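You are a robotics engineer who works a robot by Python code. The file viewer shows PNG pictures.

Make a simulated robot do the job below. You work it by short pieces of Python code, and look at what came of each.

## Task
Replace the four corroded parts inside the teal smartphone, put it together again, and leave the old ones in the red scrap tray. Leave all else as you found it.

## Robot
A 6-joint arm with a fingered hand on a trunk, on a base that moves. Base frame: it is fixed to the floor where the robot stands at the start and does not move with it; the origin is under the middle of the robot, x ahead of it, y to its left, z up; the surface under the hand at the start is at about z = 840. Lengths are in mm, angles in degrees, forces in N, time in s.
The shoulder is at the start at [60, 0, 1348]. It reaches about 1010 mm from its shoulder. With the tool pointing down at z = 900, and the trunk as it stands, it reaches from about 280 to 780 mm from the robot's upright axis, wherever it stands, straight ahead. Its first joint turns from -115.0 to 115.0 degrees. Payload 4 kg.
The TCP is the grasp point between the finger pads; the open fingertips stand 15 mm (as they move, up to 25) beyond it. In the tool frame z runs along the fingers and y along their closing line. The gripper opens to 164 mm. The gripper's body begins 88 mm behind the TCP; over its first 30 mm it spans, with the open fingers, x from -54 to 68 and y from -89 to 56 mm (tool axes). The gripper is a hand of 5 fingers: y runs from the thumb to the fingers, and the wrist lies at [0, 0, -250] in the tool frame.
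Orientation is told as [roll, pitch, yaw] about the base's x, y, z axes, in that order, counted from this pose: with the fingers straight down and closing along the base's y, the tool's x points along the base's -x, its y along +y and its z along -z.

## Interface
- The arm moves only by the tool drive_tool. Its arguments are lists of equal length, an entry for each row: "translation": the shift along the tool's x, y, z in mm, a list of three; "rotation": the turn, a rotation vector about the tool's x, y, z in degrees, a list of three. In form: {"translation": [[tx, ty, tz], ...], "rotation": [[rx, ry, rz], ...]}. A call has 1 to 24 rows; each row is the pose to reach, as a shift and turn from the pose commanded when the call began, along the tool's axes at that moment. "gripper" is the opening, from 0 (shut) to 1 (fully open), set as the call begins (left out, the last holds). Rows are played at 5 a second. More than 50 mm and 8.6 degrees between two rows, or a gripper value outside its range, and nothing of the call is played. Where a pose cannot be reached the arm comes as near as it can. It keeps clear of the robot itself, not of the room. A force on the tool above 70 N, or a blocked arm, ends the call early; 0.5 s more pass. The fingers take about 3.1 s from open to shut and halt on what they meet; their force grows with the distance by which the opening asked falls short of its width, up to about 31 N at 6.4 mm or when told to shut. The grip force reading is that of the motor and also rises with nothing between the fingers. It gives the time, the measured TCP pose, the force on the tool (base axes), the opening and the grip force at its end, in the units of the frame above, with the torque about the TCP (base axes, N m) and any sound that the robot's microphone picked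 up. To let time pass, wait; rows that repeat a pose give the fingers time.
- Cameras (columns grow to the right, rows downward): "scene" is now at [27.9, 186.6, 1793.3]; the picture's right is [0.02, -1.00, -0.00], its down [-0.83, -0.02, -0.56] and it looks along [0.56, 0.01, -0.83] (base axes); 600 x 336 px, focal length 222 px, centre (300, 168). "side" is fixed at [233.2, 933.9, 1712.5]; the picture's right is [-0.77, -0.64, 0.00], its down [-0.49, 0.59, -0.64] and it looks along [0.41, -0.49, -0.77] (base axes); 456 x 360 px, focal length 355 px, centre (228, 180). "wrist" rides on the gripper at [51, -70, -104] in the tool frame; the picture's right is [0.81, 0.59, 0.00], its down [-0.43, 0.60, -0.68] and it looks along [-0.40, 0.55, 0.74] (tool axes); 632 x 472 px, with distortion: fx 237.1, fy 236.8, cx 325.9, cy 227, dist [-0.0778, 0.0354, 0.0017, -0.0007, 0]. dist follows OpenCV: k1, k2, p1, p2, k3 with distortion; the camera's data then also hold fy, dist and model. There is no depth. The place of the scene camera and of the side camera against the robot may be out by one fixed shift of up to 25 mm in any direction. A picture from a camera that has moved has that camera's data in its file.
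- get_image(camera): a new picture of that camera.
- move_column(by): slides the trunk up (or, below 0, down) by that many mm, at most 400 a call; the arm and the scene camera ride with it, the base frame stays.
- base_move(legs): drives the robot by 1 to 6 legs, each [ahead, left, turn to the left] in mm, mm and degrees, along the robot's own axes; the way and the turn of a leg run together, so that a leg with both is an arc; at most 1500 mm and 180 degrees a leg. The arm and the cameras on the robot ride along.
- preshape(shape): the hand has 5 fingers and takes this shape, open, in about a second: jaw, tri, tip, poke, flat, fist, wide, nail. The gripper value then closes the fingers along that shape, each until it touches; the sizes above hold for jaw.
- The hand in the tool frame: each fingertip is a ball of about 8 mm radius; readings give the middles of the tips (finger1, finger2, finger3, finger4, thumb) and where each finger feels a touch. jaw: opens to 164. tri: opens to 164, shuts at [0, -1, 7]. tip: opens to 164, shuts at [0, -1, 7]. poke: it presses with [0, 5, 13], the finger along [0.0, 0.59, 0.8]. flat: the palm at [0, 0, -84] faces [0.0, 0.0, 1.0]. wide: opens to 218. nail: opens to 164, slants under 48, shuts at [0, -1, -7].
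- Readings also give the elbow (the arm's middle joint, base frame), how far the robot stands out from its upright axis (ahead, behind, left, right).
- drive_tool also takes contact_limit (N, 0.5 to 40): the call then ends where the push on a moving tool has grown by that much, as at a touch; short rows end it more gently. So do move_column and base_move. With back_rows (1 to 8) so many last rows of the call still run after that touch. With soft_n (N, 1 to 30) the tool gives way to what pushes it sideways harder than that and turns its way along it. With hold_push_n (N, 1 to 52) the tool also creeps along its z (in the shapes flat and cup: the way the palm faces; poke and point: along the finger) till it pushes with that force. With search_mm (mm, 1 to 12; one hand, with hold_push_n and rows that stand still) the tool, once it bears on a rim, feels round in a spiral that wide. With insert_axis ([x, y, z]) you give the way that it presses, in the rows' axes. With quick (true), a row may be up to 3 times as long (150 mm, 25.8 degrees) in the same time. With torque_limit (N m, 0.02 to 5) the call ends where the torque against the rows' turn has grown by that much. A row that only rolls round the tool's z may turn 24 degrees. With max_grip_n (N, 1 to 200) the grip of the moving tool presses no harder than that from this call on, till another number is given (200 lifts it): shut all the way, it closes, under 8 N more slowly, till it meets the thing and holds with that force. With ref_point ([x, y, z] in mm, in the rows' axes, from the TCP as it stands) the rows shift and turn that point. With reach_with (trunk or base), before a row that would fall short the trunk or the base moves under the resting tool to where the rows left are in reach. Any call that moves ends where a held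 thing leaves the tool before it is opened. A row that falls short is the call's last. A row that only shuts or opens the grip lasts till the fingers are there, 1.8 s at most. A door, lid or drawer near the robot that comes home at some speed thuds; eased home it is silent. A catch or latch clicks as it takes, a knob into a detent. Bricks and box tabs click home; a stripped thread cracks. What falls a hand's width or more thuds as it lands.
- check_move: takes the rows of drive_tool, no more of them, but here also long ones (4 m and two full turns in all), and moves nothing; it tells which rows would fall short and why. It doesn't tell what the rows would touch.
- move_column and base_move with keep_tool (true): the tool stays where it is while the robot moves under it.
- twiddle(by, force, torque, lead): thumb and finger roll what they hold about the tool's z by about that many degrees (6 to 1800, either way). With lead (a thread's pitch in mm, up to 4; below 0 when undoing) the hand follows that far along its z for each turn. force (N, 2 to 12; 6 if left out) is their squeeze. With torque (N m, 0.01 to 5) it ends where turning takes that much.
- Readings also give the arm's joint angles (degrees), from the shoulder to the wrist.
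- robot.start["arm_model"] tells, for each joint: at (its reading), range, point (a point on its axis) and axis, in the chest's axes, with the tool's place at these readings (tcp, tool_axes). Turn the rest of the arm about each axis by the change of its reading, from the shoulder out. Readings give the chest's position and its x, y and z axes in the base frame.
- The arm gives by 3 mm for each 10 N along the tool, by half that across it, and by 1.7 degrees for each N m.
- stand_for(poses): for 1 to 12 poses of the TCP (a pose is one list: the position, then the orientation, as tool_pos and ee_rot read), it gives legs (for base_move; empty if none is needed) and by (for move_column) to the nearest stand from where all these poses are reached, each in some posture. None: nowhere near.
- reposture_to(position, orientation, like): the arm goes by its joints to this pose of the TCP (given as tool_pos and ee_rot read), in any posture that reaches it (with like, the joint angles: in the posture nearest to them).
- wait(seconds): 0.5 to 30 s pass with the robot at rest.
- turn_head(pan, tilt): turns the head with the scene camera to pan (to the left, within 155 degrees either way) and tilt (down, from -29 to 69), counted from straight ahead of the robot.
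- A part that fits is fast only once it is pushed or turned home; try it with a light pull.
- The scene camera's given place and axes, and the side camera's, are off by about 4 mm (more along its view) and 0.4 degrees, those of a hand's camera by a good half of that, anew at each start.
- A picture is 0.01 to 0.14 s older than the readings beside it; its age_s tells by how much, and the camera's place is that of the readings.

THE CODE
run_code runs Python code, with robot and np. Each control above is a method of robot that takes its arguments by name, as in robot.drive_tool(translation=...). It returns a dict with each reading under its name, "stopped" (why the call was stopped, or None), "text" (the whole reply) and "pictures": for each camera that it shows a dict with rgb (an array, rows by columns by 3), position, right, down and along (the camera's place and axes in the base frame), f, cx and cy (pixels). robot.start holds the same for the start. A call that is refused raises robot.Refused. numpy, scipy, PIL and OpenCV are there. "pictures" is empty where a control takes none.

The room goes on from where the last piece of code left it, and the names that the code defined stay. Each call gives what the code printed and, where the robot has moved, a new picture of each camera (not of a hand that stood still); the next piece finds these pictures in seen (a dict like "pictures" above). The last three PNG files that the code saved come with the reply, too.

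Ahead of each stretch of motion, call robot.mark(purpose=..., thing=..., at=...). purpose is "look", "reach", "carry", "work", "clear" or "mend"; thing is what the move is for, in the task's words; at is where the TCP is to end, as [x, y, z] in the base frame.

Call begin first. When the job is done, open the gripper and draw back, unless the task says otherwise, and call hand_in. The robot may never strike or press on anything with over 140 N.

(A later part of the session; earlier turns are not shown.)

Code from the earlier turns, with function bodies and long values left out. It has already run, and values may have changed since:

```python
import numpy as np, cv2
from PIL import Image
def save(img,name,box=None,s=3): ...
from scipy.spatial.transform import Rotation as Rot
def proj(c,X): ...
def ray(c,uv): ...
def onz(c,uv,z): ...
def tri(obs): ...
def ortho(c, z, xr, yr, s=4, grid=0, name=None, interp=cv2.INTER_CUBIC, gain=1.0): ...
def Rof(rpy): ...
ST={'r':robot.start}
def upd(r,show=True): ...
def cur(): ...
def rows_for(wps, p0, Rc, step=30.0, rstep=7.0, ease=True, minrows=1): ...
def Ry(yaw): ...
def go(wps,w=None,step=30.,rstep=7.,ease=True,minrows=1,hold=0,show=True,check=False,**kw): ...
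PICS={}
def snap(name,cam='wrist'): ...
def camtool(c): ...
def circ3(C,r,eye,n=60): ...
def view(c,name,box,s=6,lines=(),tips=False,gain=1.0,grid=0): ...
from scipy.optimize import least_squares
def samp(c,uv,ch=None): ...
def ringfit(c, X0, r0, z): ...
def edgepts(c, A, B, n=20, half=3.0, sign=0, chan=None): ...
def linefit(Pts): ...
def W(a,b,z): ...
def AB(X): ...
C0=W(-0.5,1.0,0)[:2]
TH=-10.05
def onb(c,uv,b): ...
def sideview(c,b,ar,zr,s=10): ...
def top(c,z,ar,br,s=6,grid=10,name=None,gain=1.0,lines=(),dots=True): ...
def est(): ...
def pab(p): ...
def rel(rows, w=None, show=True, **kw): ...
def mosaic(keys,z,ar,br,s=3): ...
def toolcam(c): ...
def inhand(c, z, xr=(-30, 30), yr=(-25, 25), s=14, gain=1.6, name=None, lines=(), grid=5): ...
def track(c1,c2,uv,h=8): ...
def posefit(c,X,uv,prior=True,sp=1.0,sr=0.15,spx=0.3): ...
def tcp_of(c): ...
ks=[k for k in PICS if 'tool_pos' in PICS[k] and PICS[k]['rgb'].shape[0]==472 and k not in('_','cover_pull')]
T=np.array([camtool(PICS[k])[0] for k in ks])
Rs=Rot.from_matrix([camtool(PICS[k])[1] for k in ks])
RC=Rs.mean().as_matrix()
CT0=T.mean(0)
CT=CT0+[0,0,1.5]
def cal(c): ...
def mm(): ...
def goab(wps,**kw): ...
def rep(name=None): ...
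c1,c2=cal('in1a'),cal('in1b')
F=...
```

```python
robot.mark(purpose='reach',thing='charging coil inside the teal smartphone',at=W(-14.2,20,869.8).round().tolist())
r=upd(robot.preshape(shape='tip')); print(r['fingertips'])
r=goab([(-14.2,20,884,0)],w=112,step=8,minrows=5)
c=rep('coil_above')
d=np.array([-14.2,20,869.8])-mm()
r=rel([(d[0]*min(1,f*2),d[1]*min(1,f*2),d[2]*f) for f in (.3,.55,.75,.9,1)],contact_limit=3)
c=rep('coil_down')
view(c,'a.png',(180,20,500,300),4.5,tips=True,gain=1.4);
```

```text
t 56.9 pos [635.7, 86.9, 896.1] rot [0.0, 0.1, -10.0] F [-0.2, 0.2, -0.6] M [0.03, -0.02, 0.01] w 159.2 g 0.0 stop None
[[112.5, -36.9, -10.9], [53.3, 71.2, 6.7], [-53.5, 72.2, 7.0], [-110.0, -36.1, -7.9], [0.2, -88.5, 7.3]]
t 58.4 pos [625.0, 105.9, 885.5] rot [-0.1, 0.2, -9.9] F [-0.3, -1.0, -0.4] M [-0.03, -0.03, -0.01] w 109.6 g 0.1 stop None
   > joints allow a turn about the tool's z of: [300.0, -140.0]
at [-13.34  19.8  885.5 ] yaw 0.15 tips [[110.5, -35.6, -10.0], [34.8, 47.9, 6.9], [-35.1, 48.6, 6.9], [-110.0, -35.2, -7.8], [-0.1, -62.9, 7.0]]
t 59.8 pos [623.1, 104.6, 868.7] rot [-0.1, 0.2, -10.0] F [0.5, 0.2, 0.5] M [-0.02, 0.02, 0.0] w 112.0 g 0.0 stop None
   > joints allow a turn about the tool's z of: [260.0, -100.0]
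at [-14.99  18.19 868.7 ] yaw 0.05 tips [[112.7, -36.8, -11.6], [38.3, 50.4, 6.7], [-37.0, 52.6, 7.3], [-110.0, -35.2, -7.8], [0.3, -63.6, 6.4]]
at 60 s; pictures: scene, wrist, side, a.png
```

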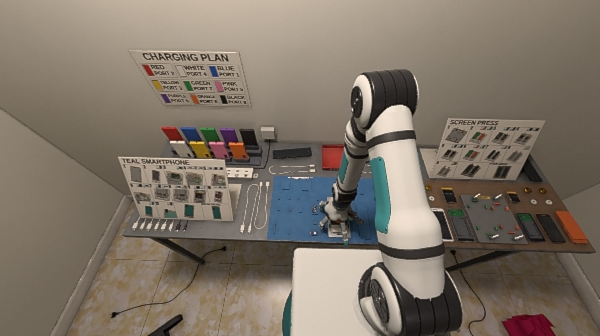

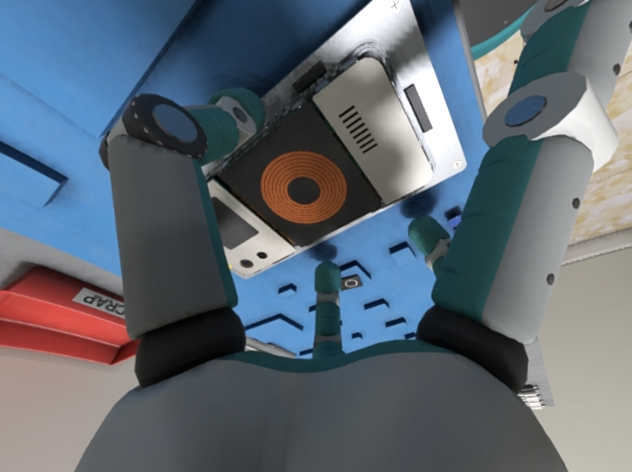

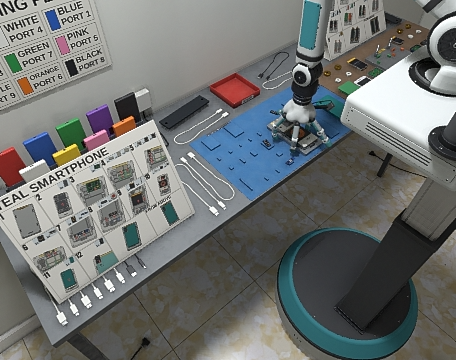

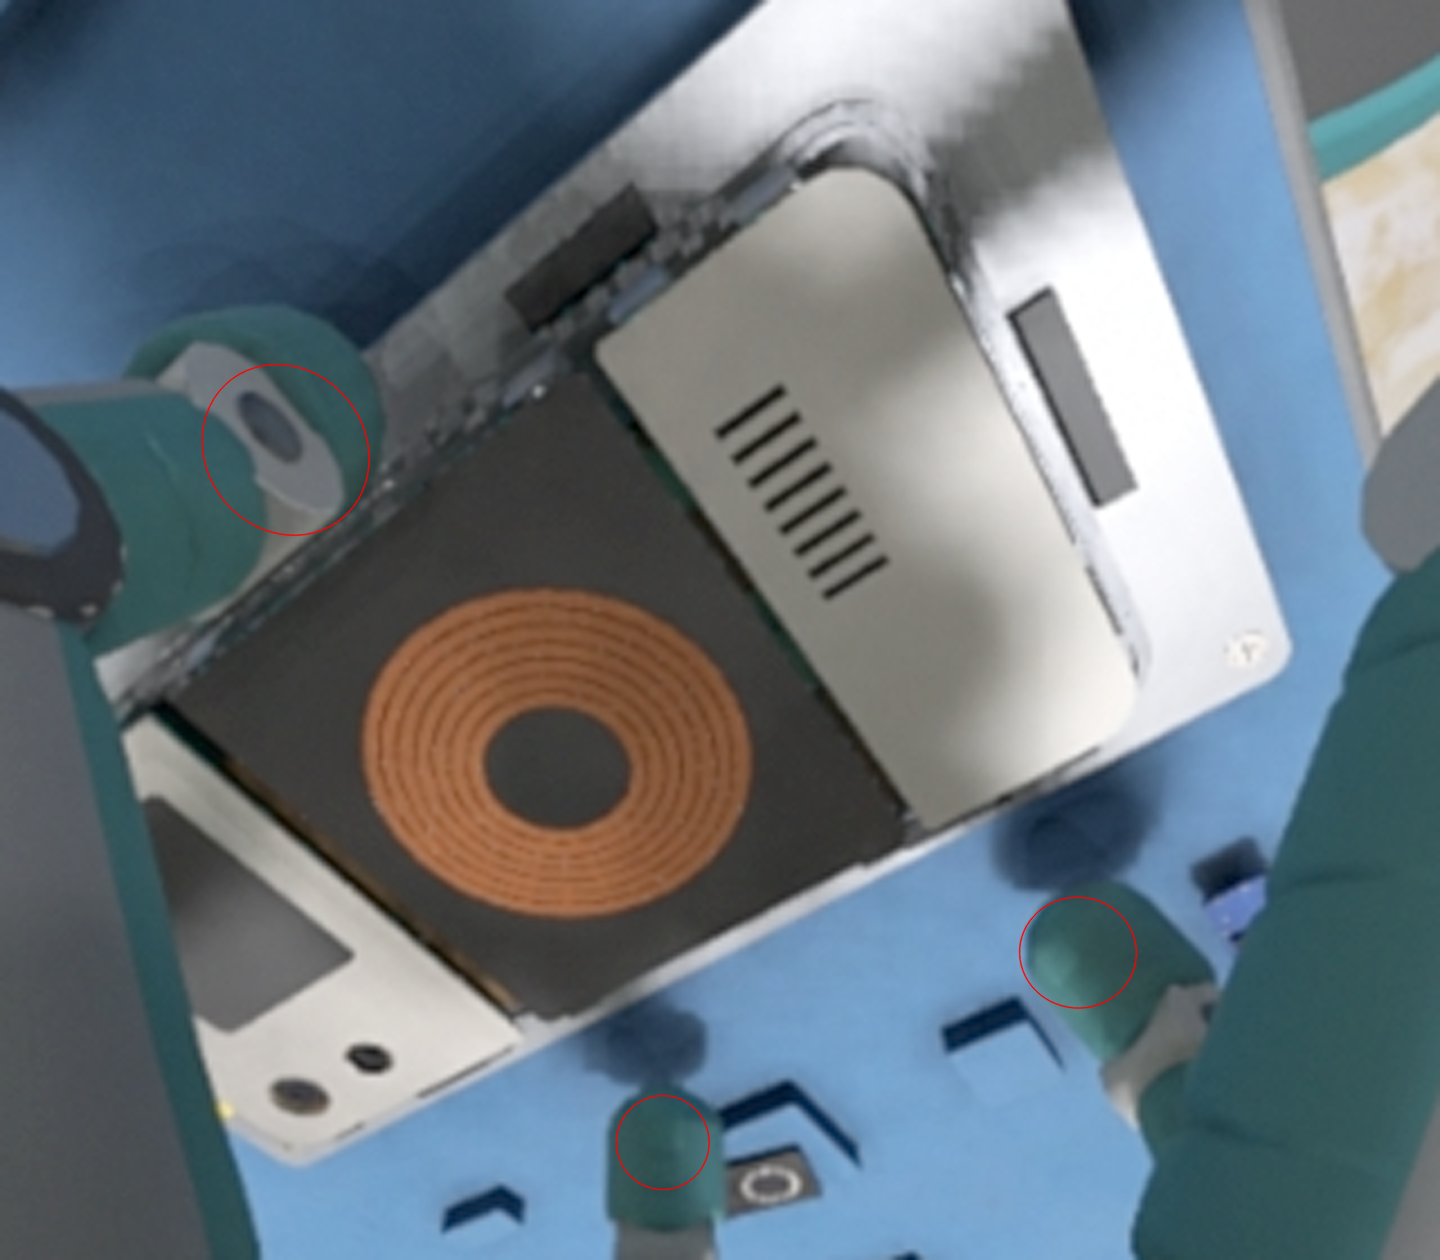

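```python
def patch(c,a,b,z,h,s=4,ang=0):
    n=int(round(2*h*s)); g=(np.arange(n)+.5)/s-h
    A,B=np.meshgrid(-g,-g,indexing='ij')
    t0=np.radians(ang); A,B=a+A*np.cos(t0)-B*np.sin(t0),b+A*np.sin(t0)+B*np.cos(t0)
    t=np.radians(TH)
    X=np.stack([C0[0]+A*np.cos(t)-B*np.sin(t),C0[1]+A*np.sin(t)+B*np.cos(t),np.full_like(A,z)],-1)
    uv=proj(c,X).astype(np.float32)
    return cv2.remap(c['rgb'].astype(np.float32),uv[...,0]-.5,uv[...,1]-.5,cv2.INTER_CUBIC)
def hp(im,s):
    l=np.log(np.clip(im,0,255)+20); return (cv2.GaussianBlur(l,(0,0),0.35*s)-cv2.GaussianBlur(l,(0,0),1.6*s)).astype(np.float32)
def match(ref,c,a,b,z,h=5,R=3,s=4,z2=None,at=None,ang=0):
    T=hp(patch(ref,a,b,z,h+3,s),s)[3*s:-3*s,3*s:-3*s]
    a2,b2=(a,b) if at is None else at
    I=hp(patch(c,a2,b2,z if z2 is None else z2,h+R+3,s,ang),s)[3*s:-3*s,3*s:-3*s]
    T=T-T.mean((0,1)); m=cv2.matchTemplate(I,T,cv2.TM_CCOEFF_NORMED)
    i,j=np.unravel_index(m.argmax(),m.shape)
    if not(0<i<m.shape[0]-1 and 0<j<m.shape[1]-1): return None
    P9=m[i-1:i+2,j-1:j+2]; g=np.array([(P9[2,1]-P9[0,1])/2,(P9[1,2]-P9[1,0])/2])
    H=np.array([[P9[2,1]+P9[0,1]-2*P9[1,1],(P9[2,2]+P9[0,0]-P9[0,2]-P9[2,0])/4],[0,P9[1,2]+P9[1,0]-2*P9[1,1]]]); H[1,0]=H[0,1]
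    try: o=np.clip(-np.linalg.solve(H,g),-1,1)
    except Exception: o=np.zeros(2)
    da,db=-(i+o[0]-R*s)/s,-(j+o[1]-R*s)/s; t0=np.radians(ang)
    return np.array([a2+da*np.cos(t0)-db*np.sin(t0),b2+da*np.sin(t0)+db*np.cos(t0),m[i,j]])
def posefit(c,X,uv,sp=0.8,sr=0.08,spx=0.3):
    X=np.asarray(X,float); uv=np.asarray(uv,float); piv=np.array(c['tool_pos'])
    def mk(p):
        d=dict(c); Rd=Rot.from_rotvec(np.radians(p[3:])).as_matrix()
        d['position']=piv+Rd@(c['position']-piv)+p[:3]
        for k in('right','down','along'): d[k]=Rd@c[k]
        d['fixed']=True
        return d
    def f(p): return np.r_[(proj(mk(p),X)-uv).ravel()/spx,p[:3]/sp,p[3:]/sr]
    o=least_squares(f,np.zeros(6),loss='cauchy',f_scale=2.0); d=mk(o.x)
    return d,o.x,proj(d,X)-uv
def reg(c,ref,pts,thr=0.6,R=3,verbose=True,**kw):
    c=cal(c); ref=cal(ref); X=[];U=[];S=[]
    for a,b,z,h in pts:
        m=match(ref,c,a,b,z,h,R)
        if m is None or m[2]<thr: S.append(None); continue
        X.append(W(a,b,z)); U.append(proj(c,W(m[0],m[1],z))); S.append((round(m[0]-a,1),round(m[1]-b,1),round(m[2],2)))
    d,x,e=posefit(c,X,U,**kw)
    if verbose: print('reg n',len(X),'of',len(pts),'tcp',tcp_of(c)[0],'->',tcp_of(d),'res',np.linalg.norm(e,axis=1).round(1))
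    if verbose>1: print(S)
    return d
PL=[(-13,0,864.3,11),(-13,22,864.3,6),(8,-8,864.3,7),(-34,8,864.3,7),(-54,-3,864.3,6),(-54,-19,864.3,6),(30,7,864.3,5),(45,24,864.3,5),(61,24,864.3,6),(-45.5,-34,864.3,4),(-72,-32,864.3,5),(21,33,864.3,4)]
for k in ['in1a','coil_above','coil_down']: reg(k,'in1b',PL,verbose=2)
for k in ['in1a','in1b','coil_above','coil_down']: print(k,tcp_of(PICS[k])[0]-[0,0,1.5])
```

```text
reg n 8 of 12 tcp [ -5.07 -46.37 896.7 ] -> (array([ -4.47, -46.47, 896.53]), array([0.01, 0.08, 0.06])) res [0.2 0.6 0.4 0.2 0.2 0.4 0.4 1.9]
[(np.float64(-0.5), np.float64(0.4), np.float64(0.89)), (np.float64(-1.0), np.float64(0.6), np.float64(0.81)), (np.float64(-0.4), np.float64(0.6), np.float64(0.9)), None, (np.float64(-0.5), np.float64(0.3), np.float64(0.93)), (np.float64(-0.5), np.float64(0.4), np.float64(0.95)), (np.float64(-0.7), np.float64(-0.2), np.float64(0.72)), None, None, None, (np.float64(-0.8), np.float64(0.0), np.float64(0.79)), (np.float64(-0.2), np.float64(-1.9), np.float64(0.69))]
reg n 12 of 12 tcp [-13.34  19.8  885.5 ] -> (array([-14.24,  19.69, 884.85]), array([-0.1 ,  0.21,  0.13])) res [0.  0.2 0.5 0.3 0.1 0.1 0.2 0.  0.1 0.3 1.2 0.3]
[(np.float64(1.2), np.float64(0.4), np.float64(0.94)), (np.float64(1.2), np.float64(0.4), np.float64(0.93)), (np.float64(1.4), np.float64(0.7), np.float64(0.92)), (np.float64(1.0), np.float64(0.2), np.float64(0.9)), (np.float64(1.0), np.float64(0.3), np.float64(0.98)), (np.float64(1.0), np.float64(0.2), np.float64(0.99)), (np.float64(1.4), np.float64(0.6), np.float64(0.99)), (np.float64(1.5), np.float64(0.5), np.float64(0.97)), (np.float64(1.5), np.float64(0.5), np.float64(0.98)), (np.float64(1.0), np.float64(0.1), np.float64(0.71)), (np.float64(0.5), np.float64(0.5), np.float64(0.81)), (np.float64(1.6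), np.float64(0.8), np.float64(0.81))]
reg n 12 of 12 tcp [-14.99  18.19 868.7 ] -> (array([-14.64,  18.11, 869.28]), array([-0.1 ,  0.21,  0.11])) res [0.1 0.  0.1 0.2 0.1 0.1 0.2 0.  0.1 0.2 0.6 0.8]
[(np.float64(-0.6), np.float64(-0.2), np.float64(0.94)), (np.float64(-0.7), np.float64(-0.3), np.float64(0.93)), (np.float64(-0.7), np.float64(-0.2), np.float64(0.93)), (np.float64(-0.5), np.float64(-0.3), np.float64(0.9)), (np.float64(-0.4), np.float64(-0.2), np.float64(0.98)), (np.float64(-0.4), np.float64(-0.1), np.float64(0.96)), (np.float64(-0.9), np.float64(-0.2), np.float64(0.99)), (np.float64(-0.9), np.float64(-0.4), np.float64(0.96)), (np.float64(-1.0), np.float64(-0.3), np.float64(0.97)), (np.float64(-0.6), np.float64(-0.0), np.float64(0.65)), (np.float64(-0.4), np.float64(0.2), np.float64(0.85)), (np.float64(-0.5), np.float64(-0.8), np.float64(0.75))]
in1a [ -3.14 -45.95 896.67]
in1b [ -0.33   4.4  895.1 ]
coil_above [-14.52  19.79 884.6 ]
coil_down [-12.72  18.7  868.85]
at 60 s; pictures: none, as the robot has not moved
```

```python
r=rel([(0.3,1.0,0.5),(0.3,1.0,0.5),(0.3,1.0,0.5),(0.3,1.0,0.5),(0.3,1.0,0.5),(0.3,1.0,0.5),(0.3,1.0,0.5),(0.3,1.0,0.5)],w=0,max_grip_n=9)
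c=rep('coil_grip')
reg('coil_grip','in1b',PL)
view(c,'a.png',(180,20,500,300),4.5,tips=True,gain=1.4);
```

```text
t 61.9 pos [625.4, 106.6, 870.6] rot [-0.1, 0.1, -10.0] F [0.5, 0.8, 0.2] M [0.02, 0.01, -0.01] w 83.4 g 1.1 stop None
   > mean force: [-0.04, -0.36, 0.12]
   > touch: [-, [26.0, 26.4, 16.3], [-25.4, 26.8, 16.0], -, [0.1, -56.6, 9.3]]
   > joints allow a turn about the tool's z of: [260.0, -110.0]
at [-13.07  20.56 870.6 ] yaw 0.05 tips [[112.7, -36.8, -11.6], [23.1, 30.4, 7.2], [-22.5, 30.6, 7.2], [-110.0, -35.2, -7.8], [0.5, -63.5, 5.8]]
reg n 11 of 12 tcp [-13.07  20.56 870.6 ] -> (array([-13.86,  20.25, 869.57]), array([-0.09,  0.13,  0.13])) res [0.  0.  0.3 0.2 0.2 0.2 0.2 0.2 0.2 0.5 0.8]
at 63 s; pictures: scene, wrist, side, a.png
```

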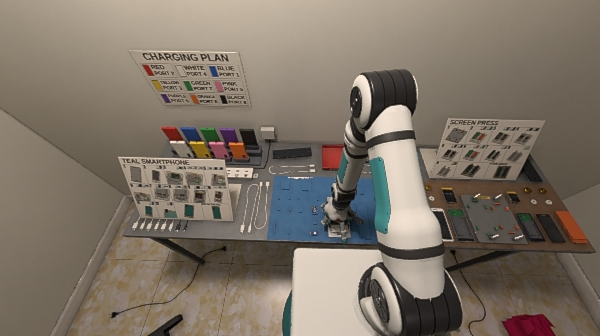

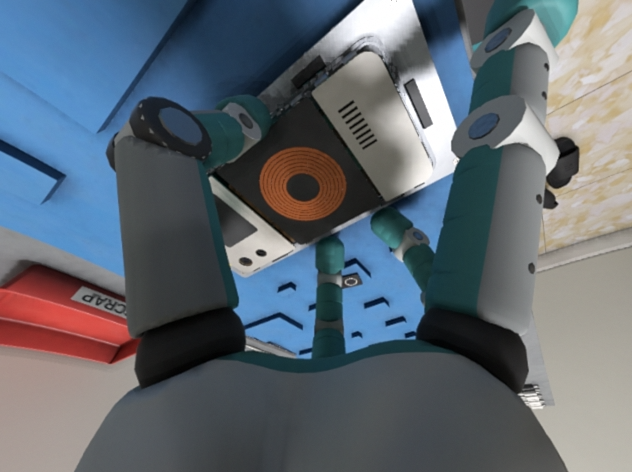

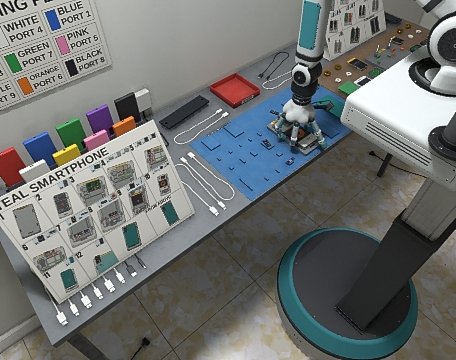

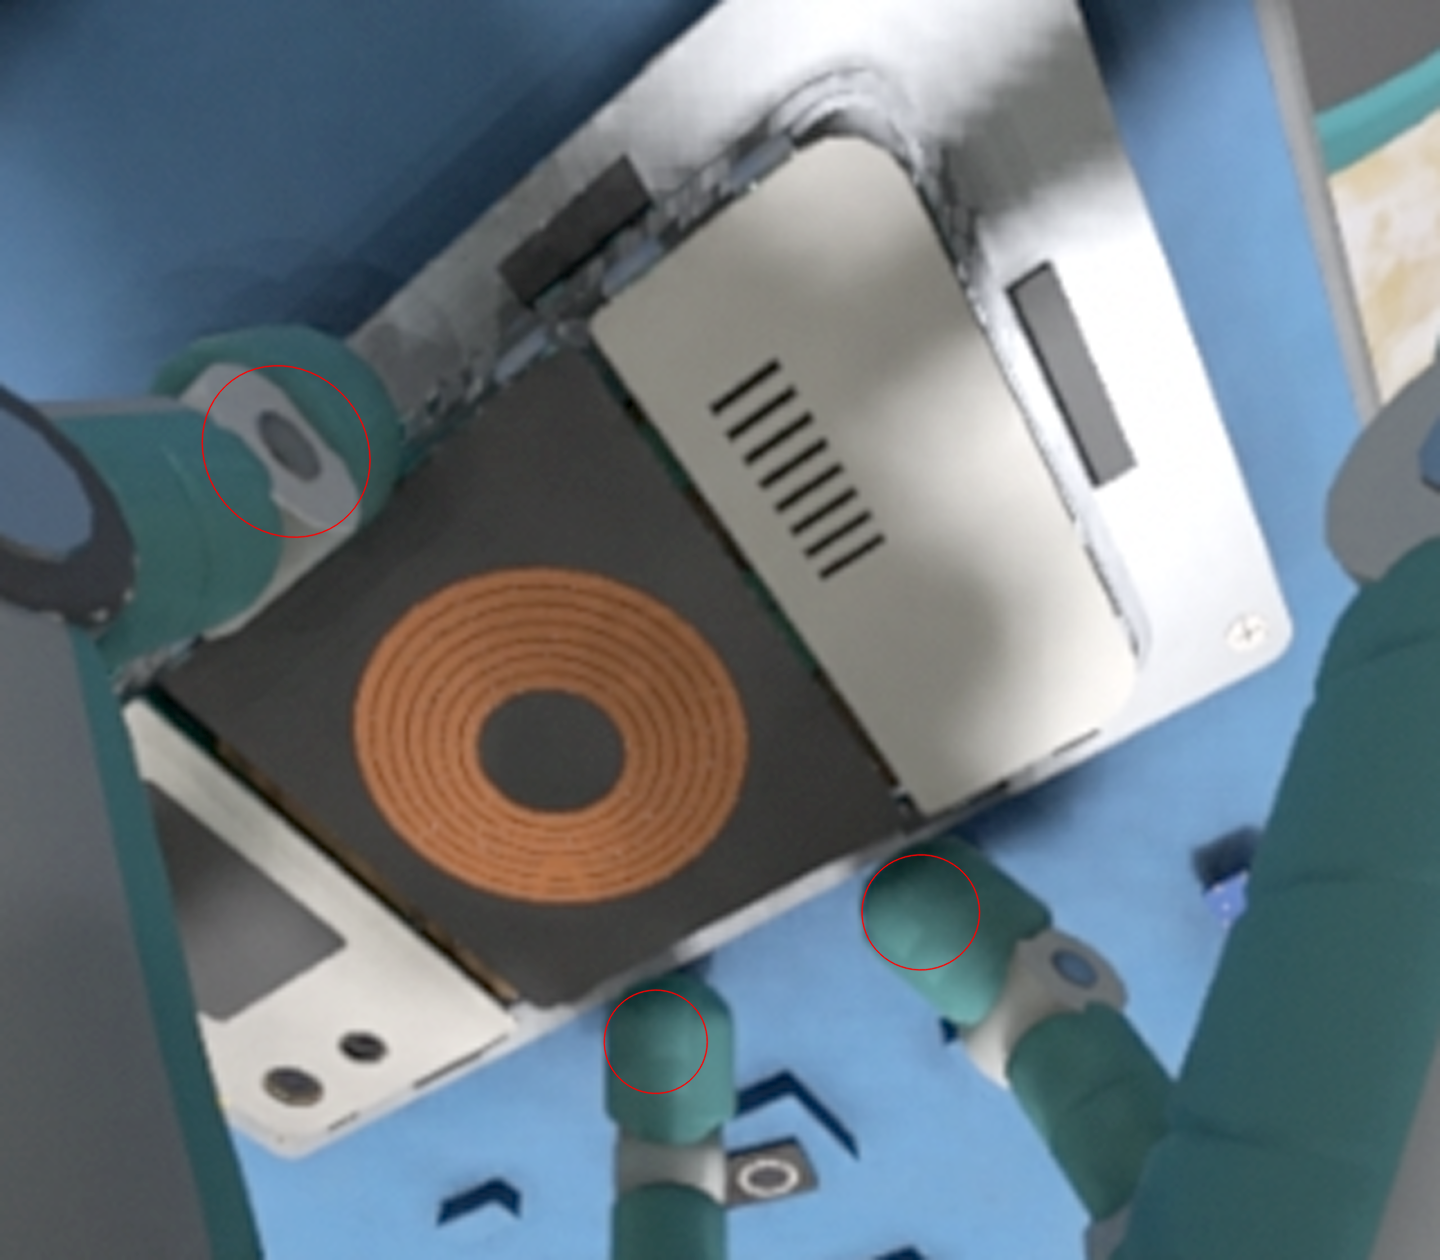

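```python
robot.mark(purpose='mend',thing='charging coil inside the teal smartphone',at=W(-14,20,871).round().tolist())
r=rel([(0,0,0.8),(0,0,1.5),(0,0,1.5)],w=86)
rep()
r=rel([(0,0,0)],w=0,max_grip_n=9)
c=rep('coil_grip')
reg('coil_grip','in1b',PL)
view(c,'a.png',(180,20,500,300),4.5,tips=True,gain=1.4);
```

```text
t 65.3 pos [623.9, 106.9, 870.6] rot [-0.1, 0.1, -10.0] F [0.2, -1.1, -0.9] M [-0.03, 0.02, 0.0] w 85.4 g 0.1 stop None
   > touch: [-, -, -, -, [-0.4, -55.4, 5.3]]
   > joints allow a turn about the tool's z of: [260.0, -110.0]
at [-14.6  20.6 870.6] yaw 0.05 tips [[94.3, -30.8, 3.5], [22.9, 34.5, 6.5], [-23.3, 34.4, 7.4], [-98.7, -31.8, 1.0], [0.7, -62.1, 6.7]]
t 67.2 pos [623.9, 105.6, 870.4] rot [-0.1, 0.1, -10.0] F [2.1, -1.2, -0.2] M [0.05, -0.04, 0.0] w 72.2 g 9.3 stop None
   > mean force: [0.16, -0.75, 0.19]
   > touch: [-, [18.1, 18.3, 11.9], [-17.1, 18.5, 13.2], -, [0.0, -54.0, 5.6]]
   > joints allow a turn about the tool's z of: [260.0, -110.0]
at [-14.37  19.32 870.4 ] yaw 0.05 tips [[102.9, -34.3, -2.6], [15.3, 23.2, 5.6], [-15.3, 23.4, 6.4], [-102.5, -33.4, -1.3], [-0.1, -60.2, 5.7]]
reg n 12 of 12 tcp [-14.37  19.32 870.4 ] -> (array([-14.43,  19.53, 870.7 ]), array([-0.1 ,  0.12,  0.1 ])) res [0.1 0.1 0.5 0.2 0.1 0.2 0.1 0.1 0.1 0.3 0.6 0.6]
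at 67 s; pictures: scene, wrist, side, a.png
```

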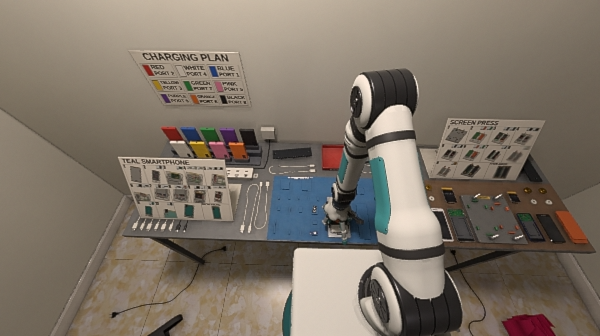

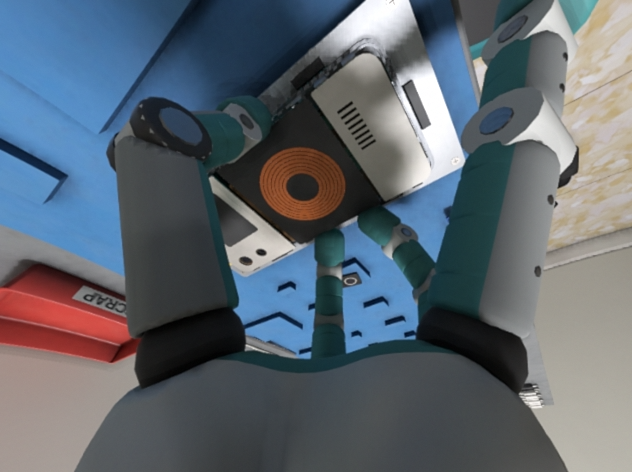

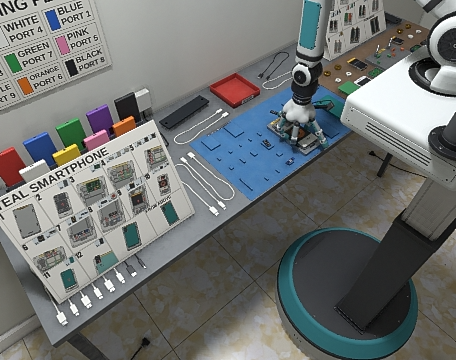

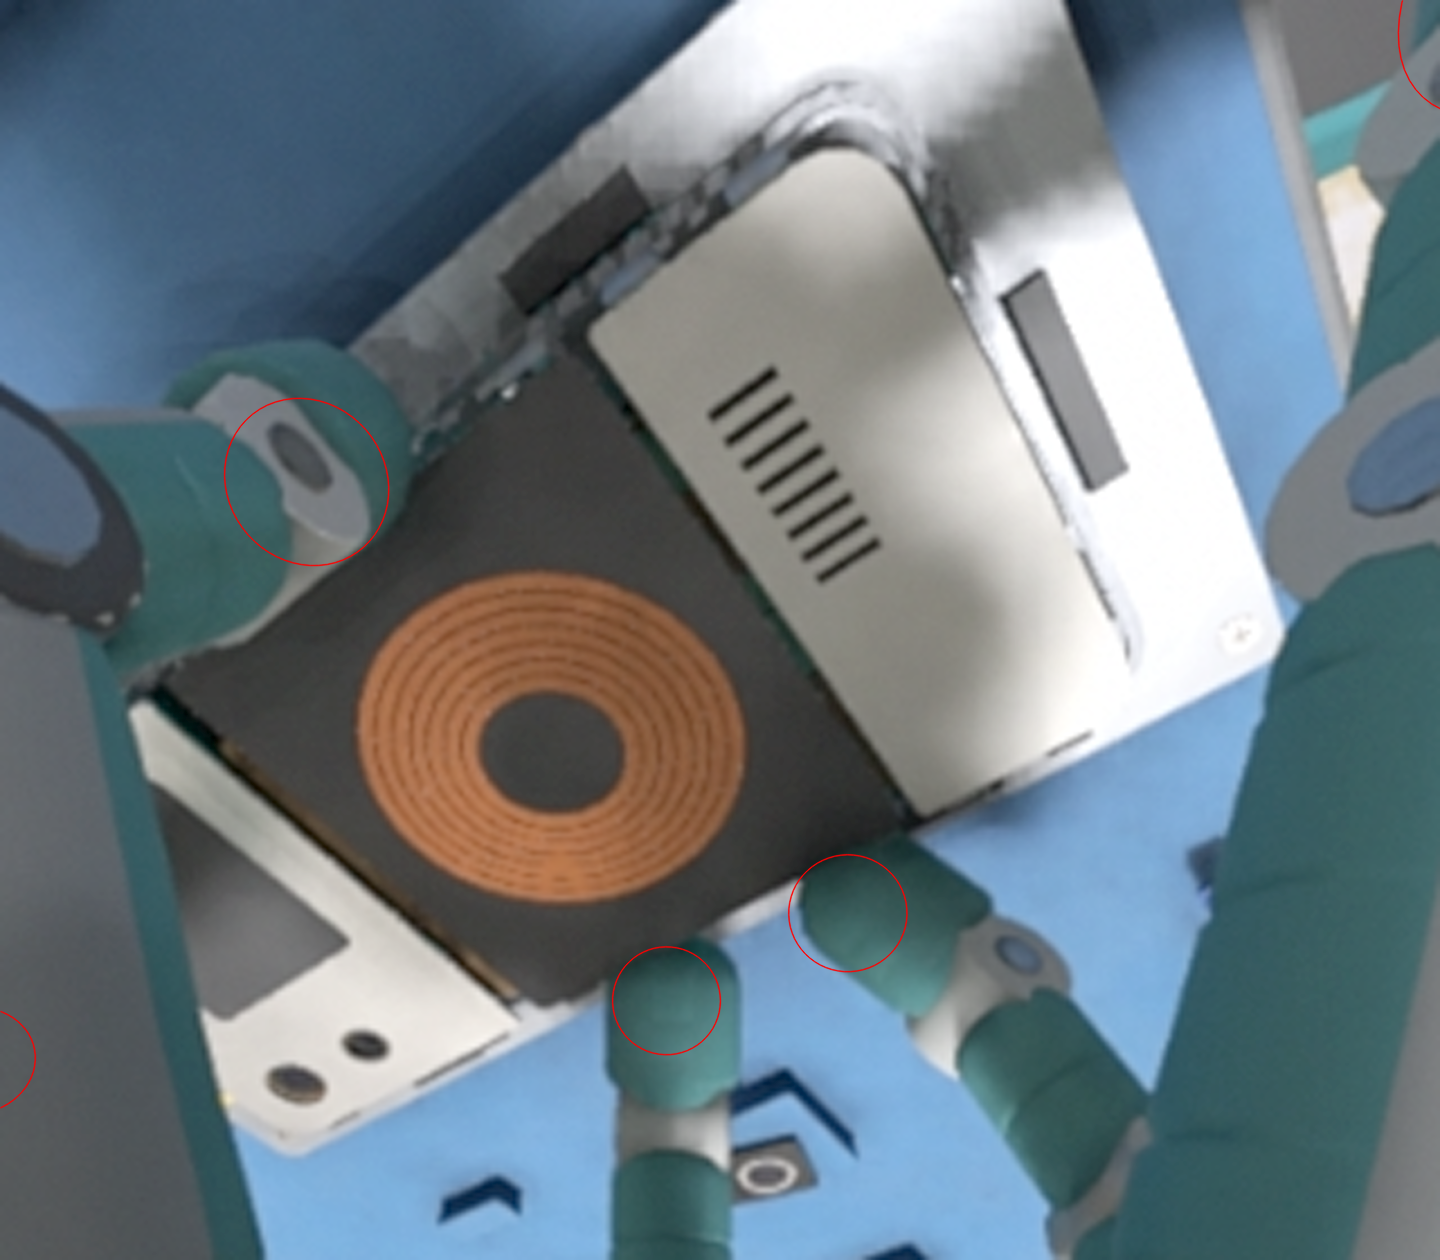

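```python
robot.mark(purpose='work',thing='charging coil inside the teal smartphone',at=W(-14,20,880).round().tolist())
r=rel([(0,0,0),(0,0,0),(0,0,0.6),(0,0,1.2),(0,0,1.8)],max_grip_n=20,contact_limit=12)
c=rep('coil_pull')
reg('coil_pull','in1b',PL,verbose=2)
view(c,'a.png',(180,20,500,300),4.5,tips=True,gain=1.4);
```

```text
t 69.2 pos [624.6, 106.5, 876.1] rot [-0.2, 0.1, -9.8] F [0.9, -2.2, 8.2] M [-0.39, 0.09, -0.03] w 58.7 g 20.2 stop stopped in row 5: the force on the tool changed by as much as was asked; the commanded pose now lies on the row's line, as far along as the tool got
   > touch: [-, [12.7, 14.8, 10.7], [-13.5, 14.0, 11.5], -, [-2.4, -52.3, 11.6]]
   > joints allow a turn about the tool's z of: [270.0, -110.0]
   > stopped in row 5: the force on the tool changed by as much as was asked; the commanded pose now lies on the row's line, as far along as the tool got
at [-13.84  20.32 876.1 ] yaw 0.25 tips [[92.3, -29.2, 3.9], [11.3, 17.1, 4.3], [-9.9, 15.4, 4.0], [-97.2, -32.1, 1.9], [0.9, -49.8, 5.2]]
reg n 12 of 12 tcp [-13.84  20.32 876.1 ] -> (array([-14.44,  20.26, 875.94]), array([-0.21,  0.15,  0.21])) res [0.2 0.1 0.3 0.4 0.4 0.4 0.2 0.1 0.2 0.3 0.5 0.5]
[(np.float64(0.7), np.float64(0.0), np.float64(0.94)), (np.float64(0.7), np.float64(0.1), np.float64(0.88)), (np.float64(0.8), np.float64(0.3), np.float64(0.95)), (np.float64(0.6), np.float64(-0.1), np.float64(0.9)), (np.float64(0.6), np.float64(-0.1), np.float64(0.96)), (np.float64(0.6), np.float64(-0.1), np.float64(0.96)), (np.float64(0.8), np.float64(0.3), np.float64(0.99)), (np.float64(0.8), np.float64(0.3), np.float64(0.98)), (np.float64(0.9), np.float64(0.4), np.float64(0.96)), (np.float64(0.7), np.float64(0.1), np.float64(0.65)), (np.float64(0.5), np.float64(0.2), np.float64(0.89)), (np.float64(1.1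), np.float64(0.3), np.float64(0.74))]
at 69 s; pictures: scene, wrist, side, a.png
```

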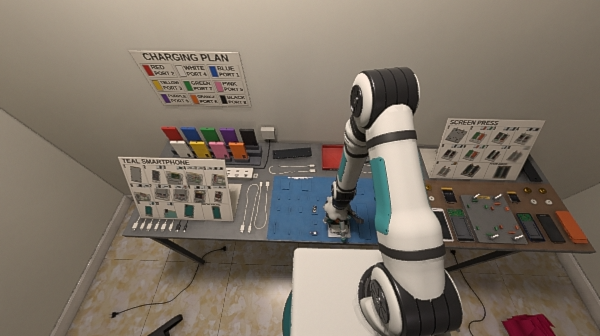

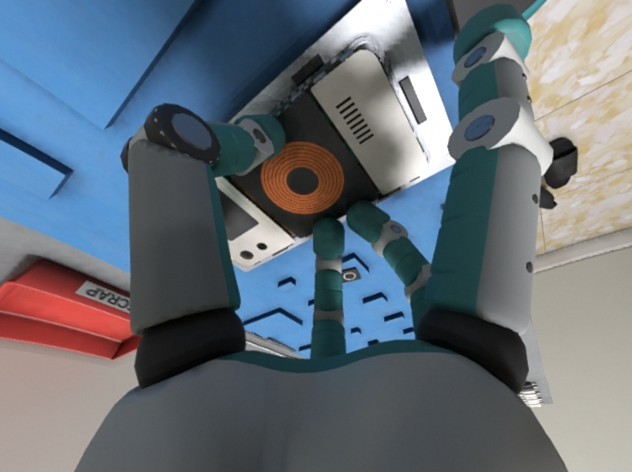

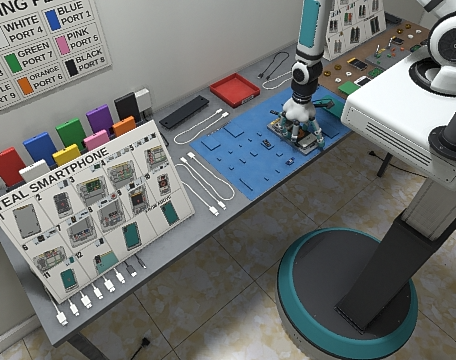

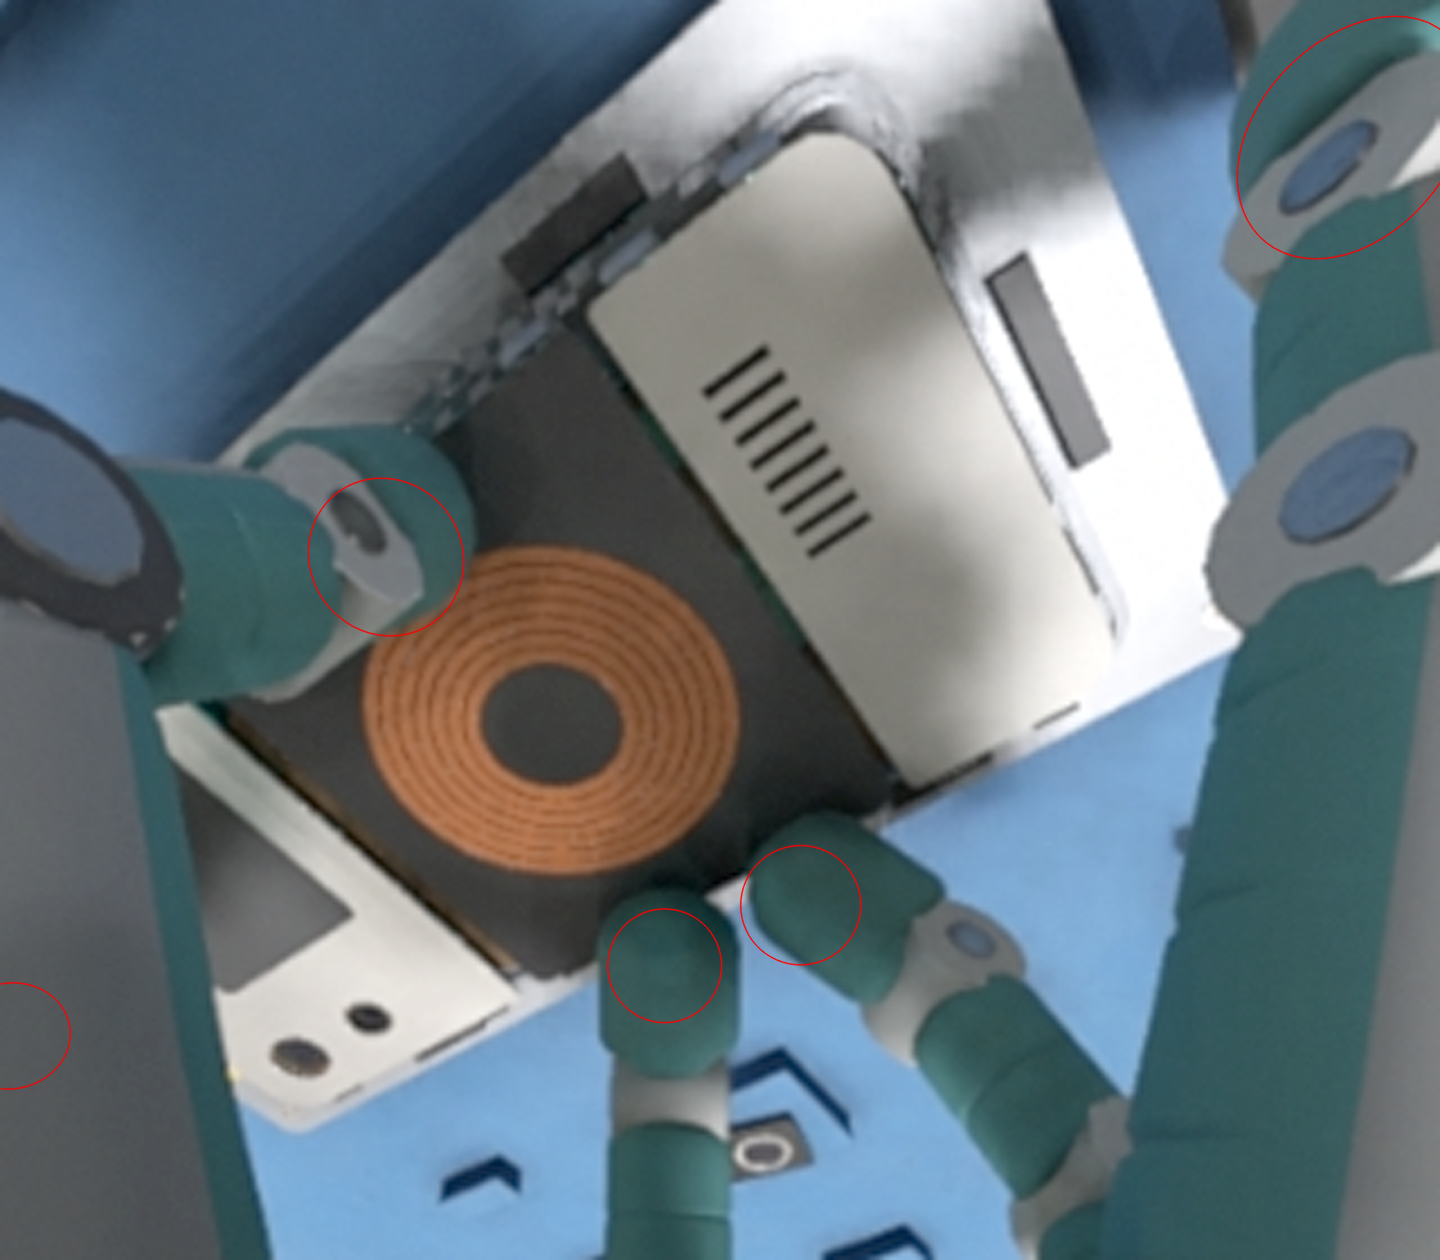

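```python
r=rel([(0,0,z) for z in (1.2,2.4,3.4,4.4)],contact_limit=20)
c=rep('coil_pull2')
reg('coil_pull2','in1b',PL,verbose=2)
view(c,'a.png',(180,20,500,300),4.5,tips=True,gain=1.4);
```

```text
t 70.8 pos [623.2, 108.7, 878.2] rot [-0.1, 0.1, -10.1] F [-0.4, -0.1, 0.1] M [-0.01, 0.01, 0.02] w 26.5 g 20.1 stop stopped in row 4: the held thing left the tool; the commanded pose is now the measured one
   > joints allow a turn about the tool's z of: [290.0, -120.0]
   > heard: pop
   > stopped in row 4: the held thing left the tool; the commanded pose is now the measured one
at [-15.6   22.25 878.2 ] yaw -0.05 tips [[92.3, -29.2, 3.9], [4.4, 2.6, 2.4], [0.4, -8.6, -3.9], [-98.3, -31.9, 0.9], [-0.1, -22.6, 0.0]]
reg n 7 of 12 tcp [-15.6   22.25 878.2 ] -> (array([-15.13,  21.06, 877.63]), array([-0.11,  0.12,  0.13])) res [0.3 0.3 0.2 0.1 0.7 0.9 0.4]
[None, None, None, None, (np.float64(-0.4), np.float64(1.4), np.float64(0.97)), (np.float64(-0.4), np.float64(1.4), np.float64(0.96)), (np.float64(-0.0), np.float64(1.5), np.float64(0.95)), (np.float64(0.2), np.float64(1.3), np.float64(0.95)), None, (np.float64(-0.8), np.float64(1.3), np.float64(0.64)), (np.float64(-0.9), np.float64(1.7), np.float64(0.88)), (np.float64(0.3), np.float64(1.4), np.float64(0.83))]
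at 71 s; pictures: scene, wrist, side, a.png
```

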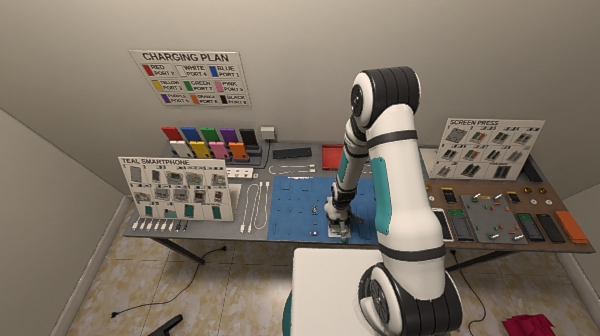

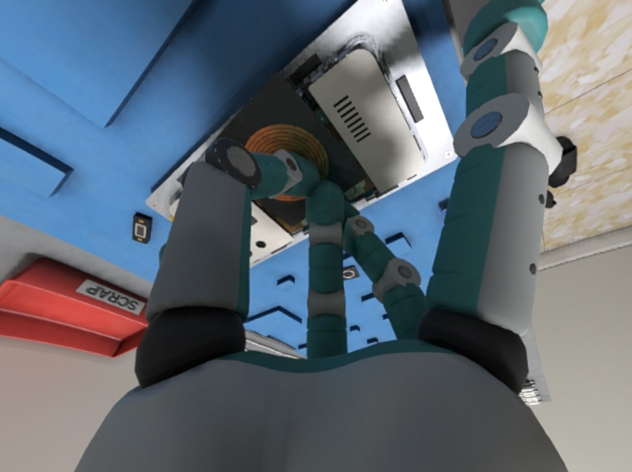

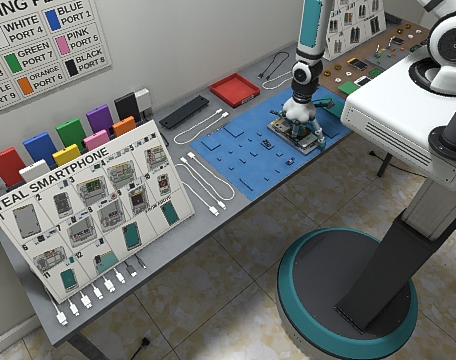

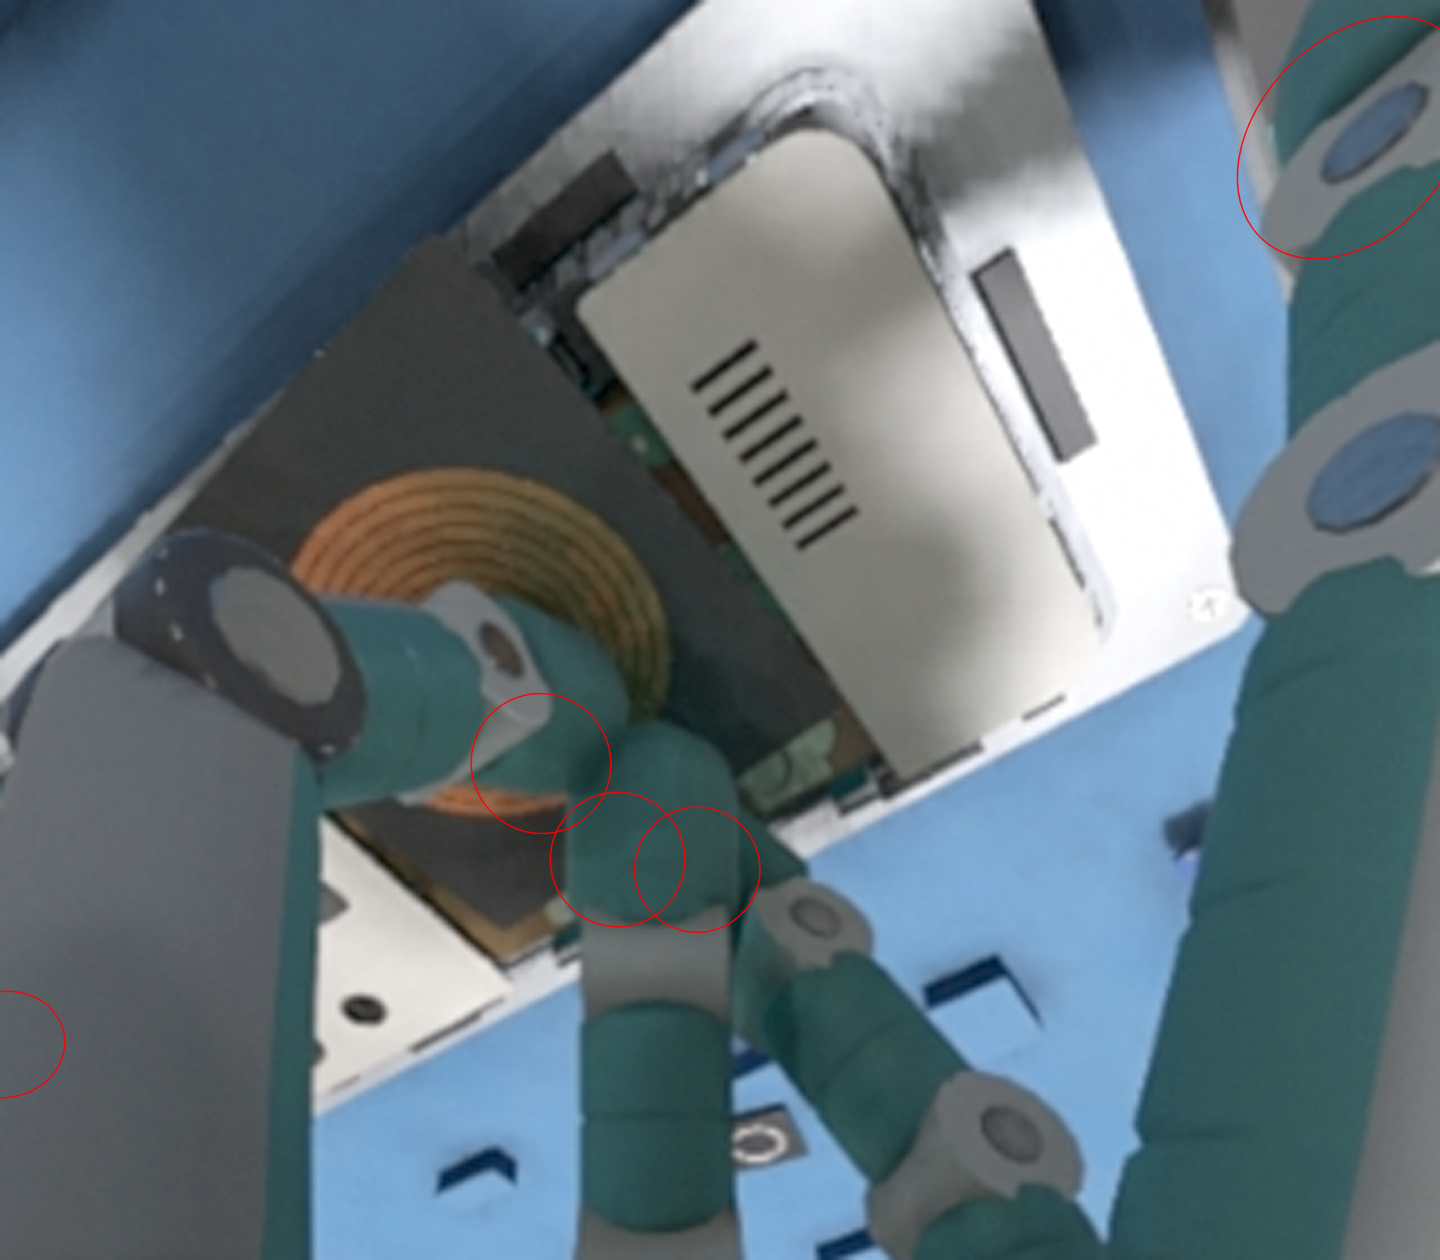

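```python
robot.mark(purpose='mend',thing='charging coil inside the teal smartphone',at=W(-13,-5,892).round().tolist())
r=rel([(0,-1,4),(0,-6,10),(1,-15,14),(2,-24,15)],w=80,max_grip_n=200)
r=upd(robot.preshape(shape='nail'))
c=rep('coil_loose')
c=reg('coil_loose','in1b',PL[4:],verbose=1)
view(c,'a.png',(200,30,490,290),5,gain=1.5);
top(c,864.3,(-90,90),(-65,50),7,5,'b.png',gain=1.6,dots=False);
```

```text
t 72.5 pos [620.7, 86.0, 892.8] rot [0.0, 0.1, -10.0] F [-0.4, -0.2, 0.4] M [0.02, 0.0, 0.01] w 77.8 g 0.1 stop None
   > joints allow a turn about the tool's z of: [360.0, -180.0]
t 73.4 pos [620.7, 86.1, 892.7] rot [-0.1, 0.2, -10.1] F [0.2, -0.5, -0.5] M [-0.03, -0.01, -0.03] w 156.5 g 0.1 stop None
at [-14.12  -0.44 892.7 ] yaw -0.05 tips [[111.7, -37.2, -10.5], [52.7, 71.9, 6.3], [-51.1, 71.9, 7.8], [-112.6, -36.7, -10.1], [0.3, -89.1, 6.6]]
reg n 8 of 8 tcp [-14.12  -0.44 892.7 ] -> (array([-14.32,  -0.61, 892.54]), array([-0.09,  0.19,  0.03])) res [0.2 0.2 0.2 0.2 0.1 0.6 0.1 0.4]
at 74 s; pictures: scene, wrist, side, a.png, b.png
```

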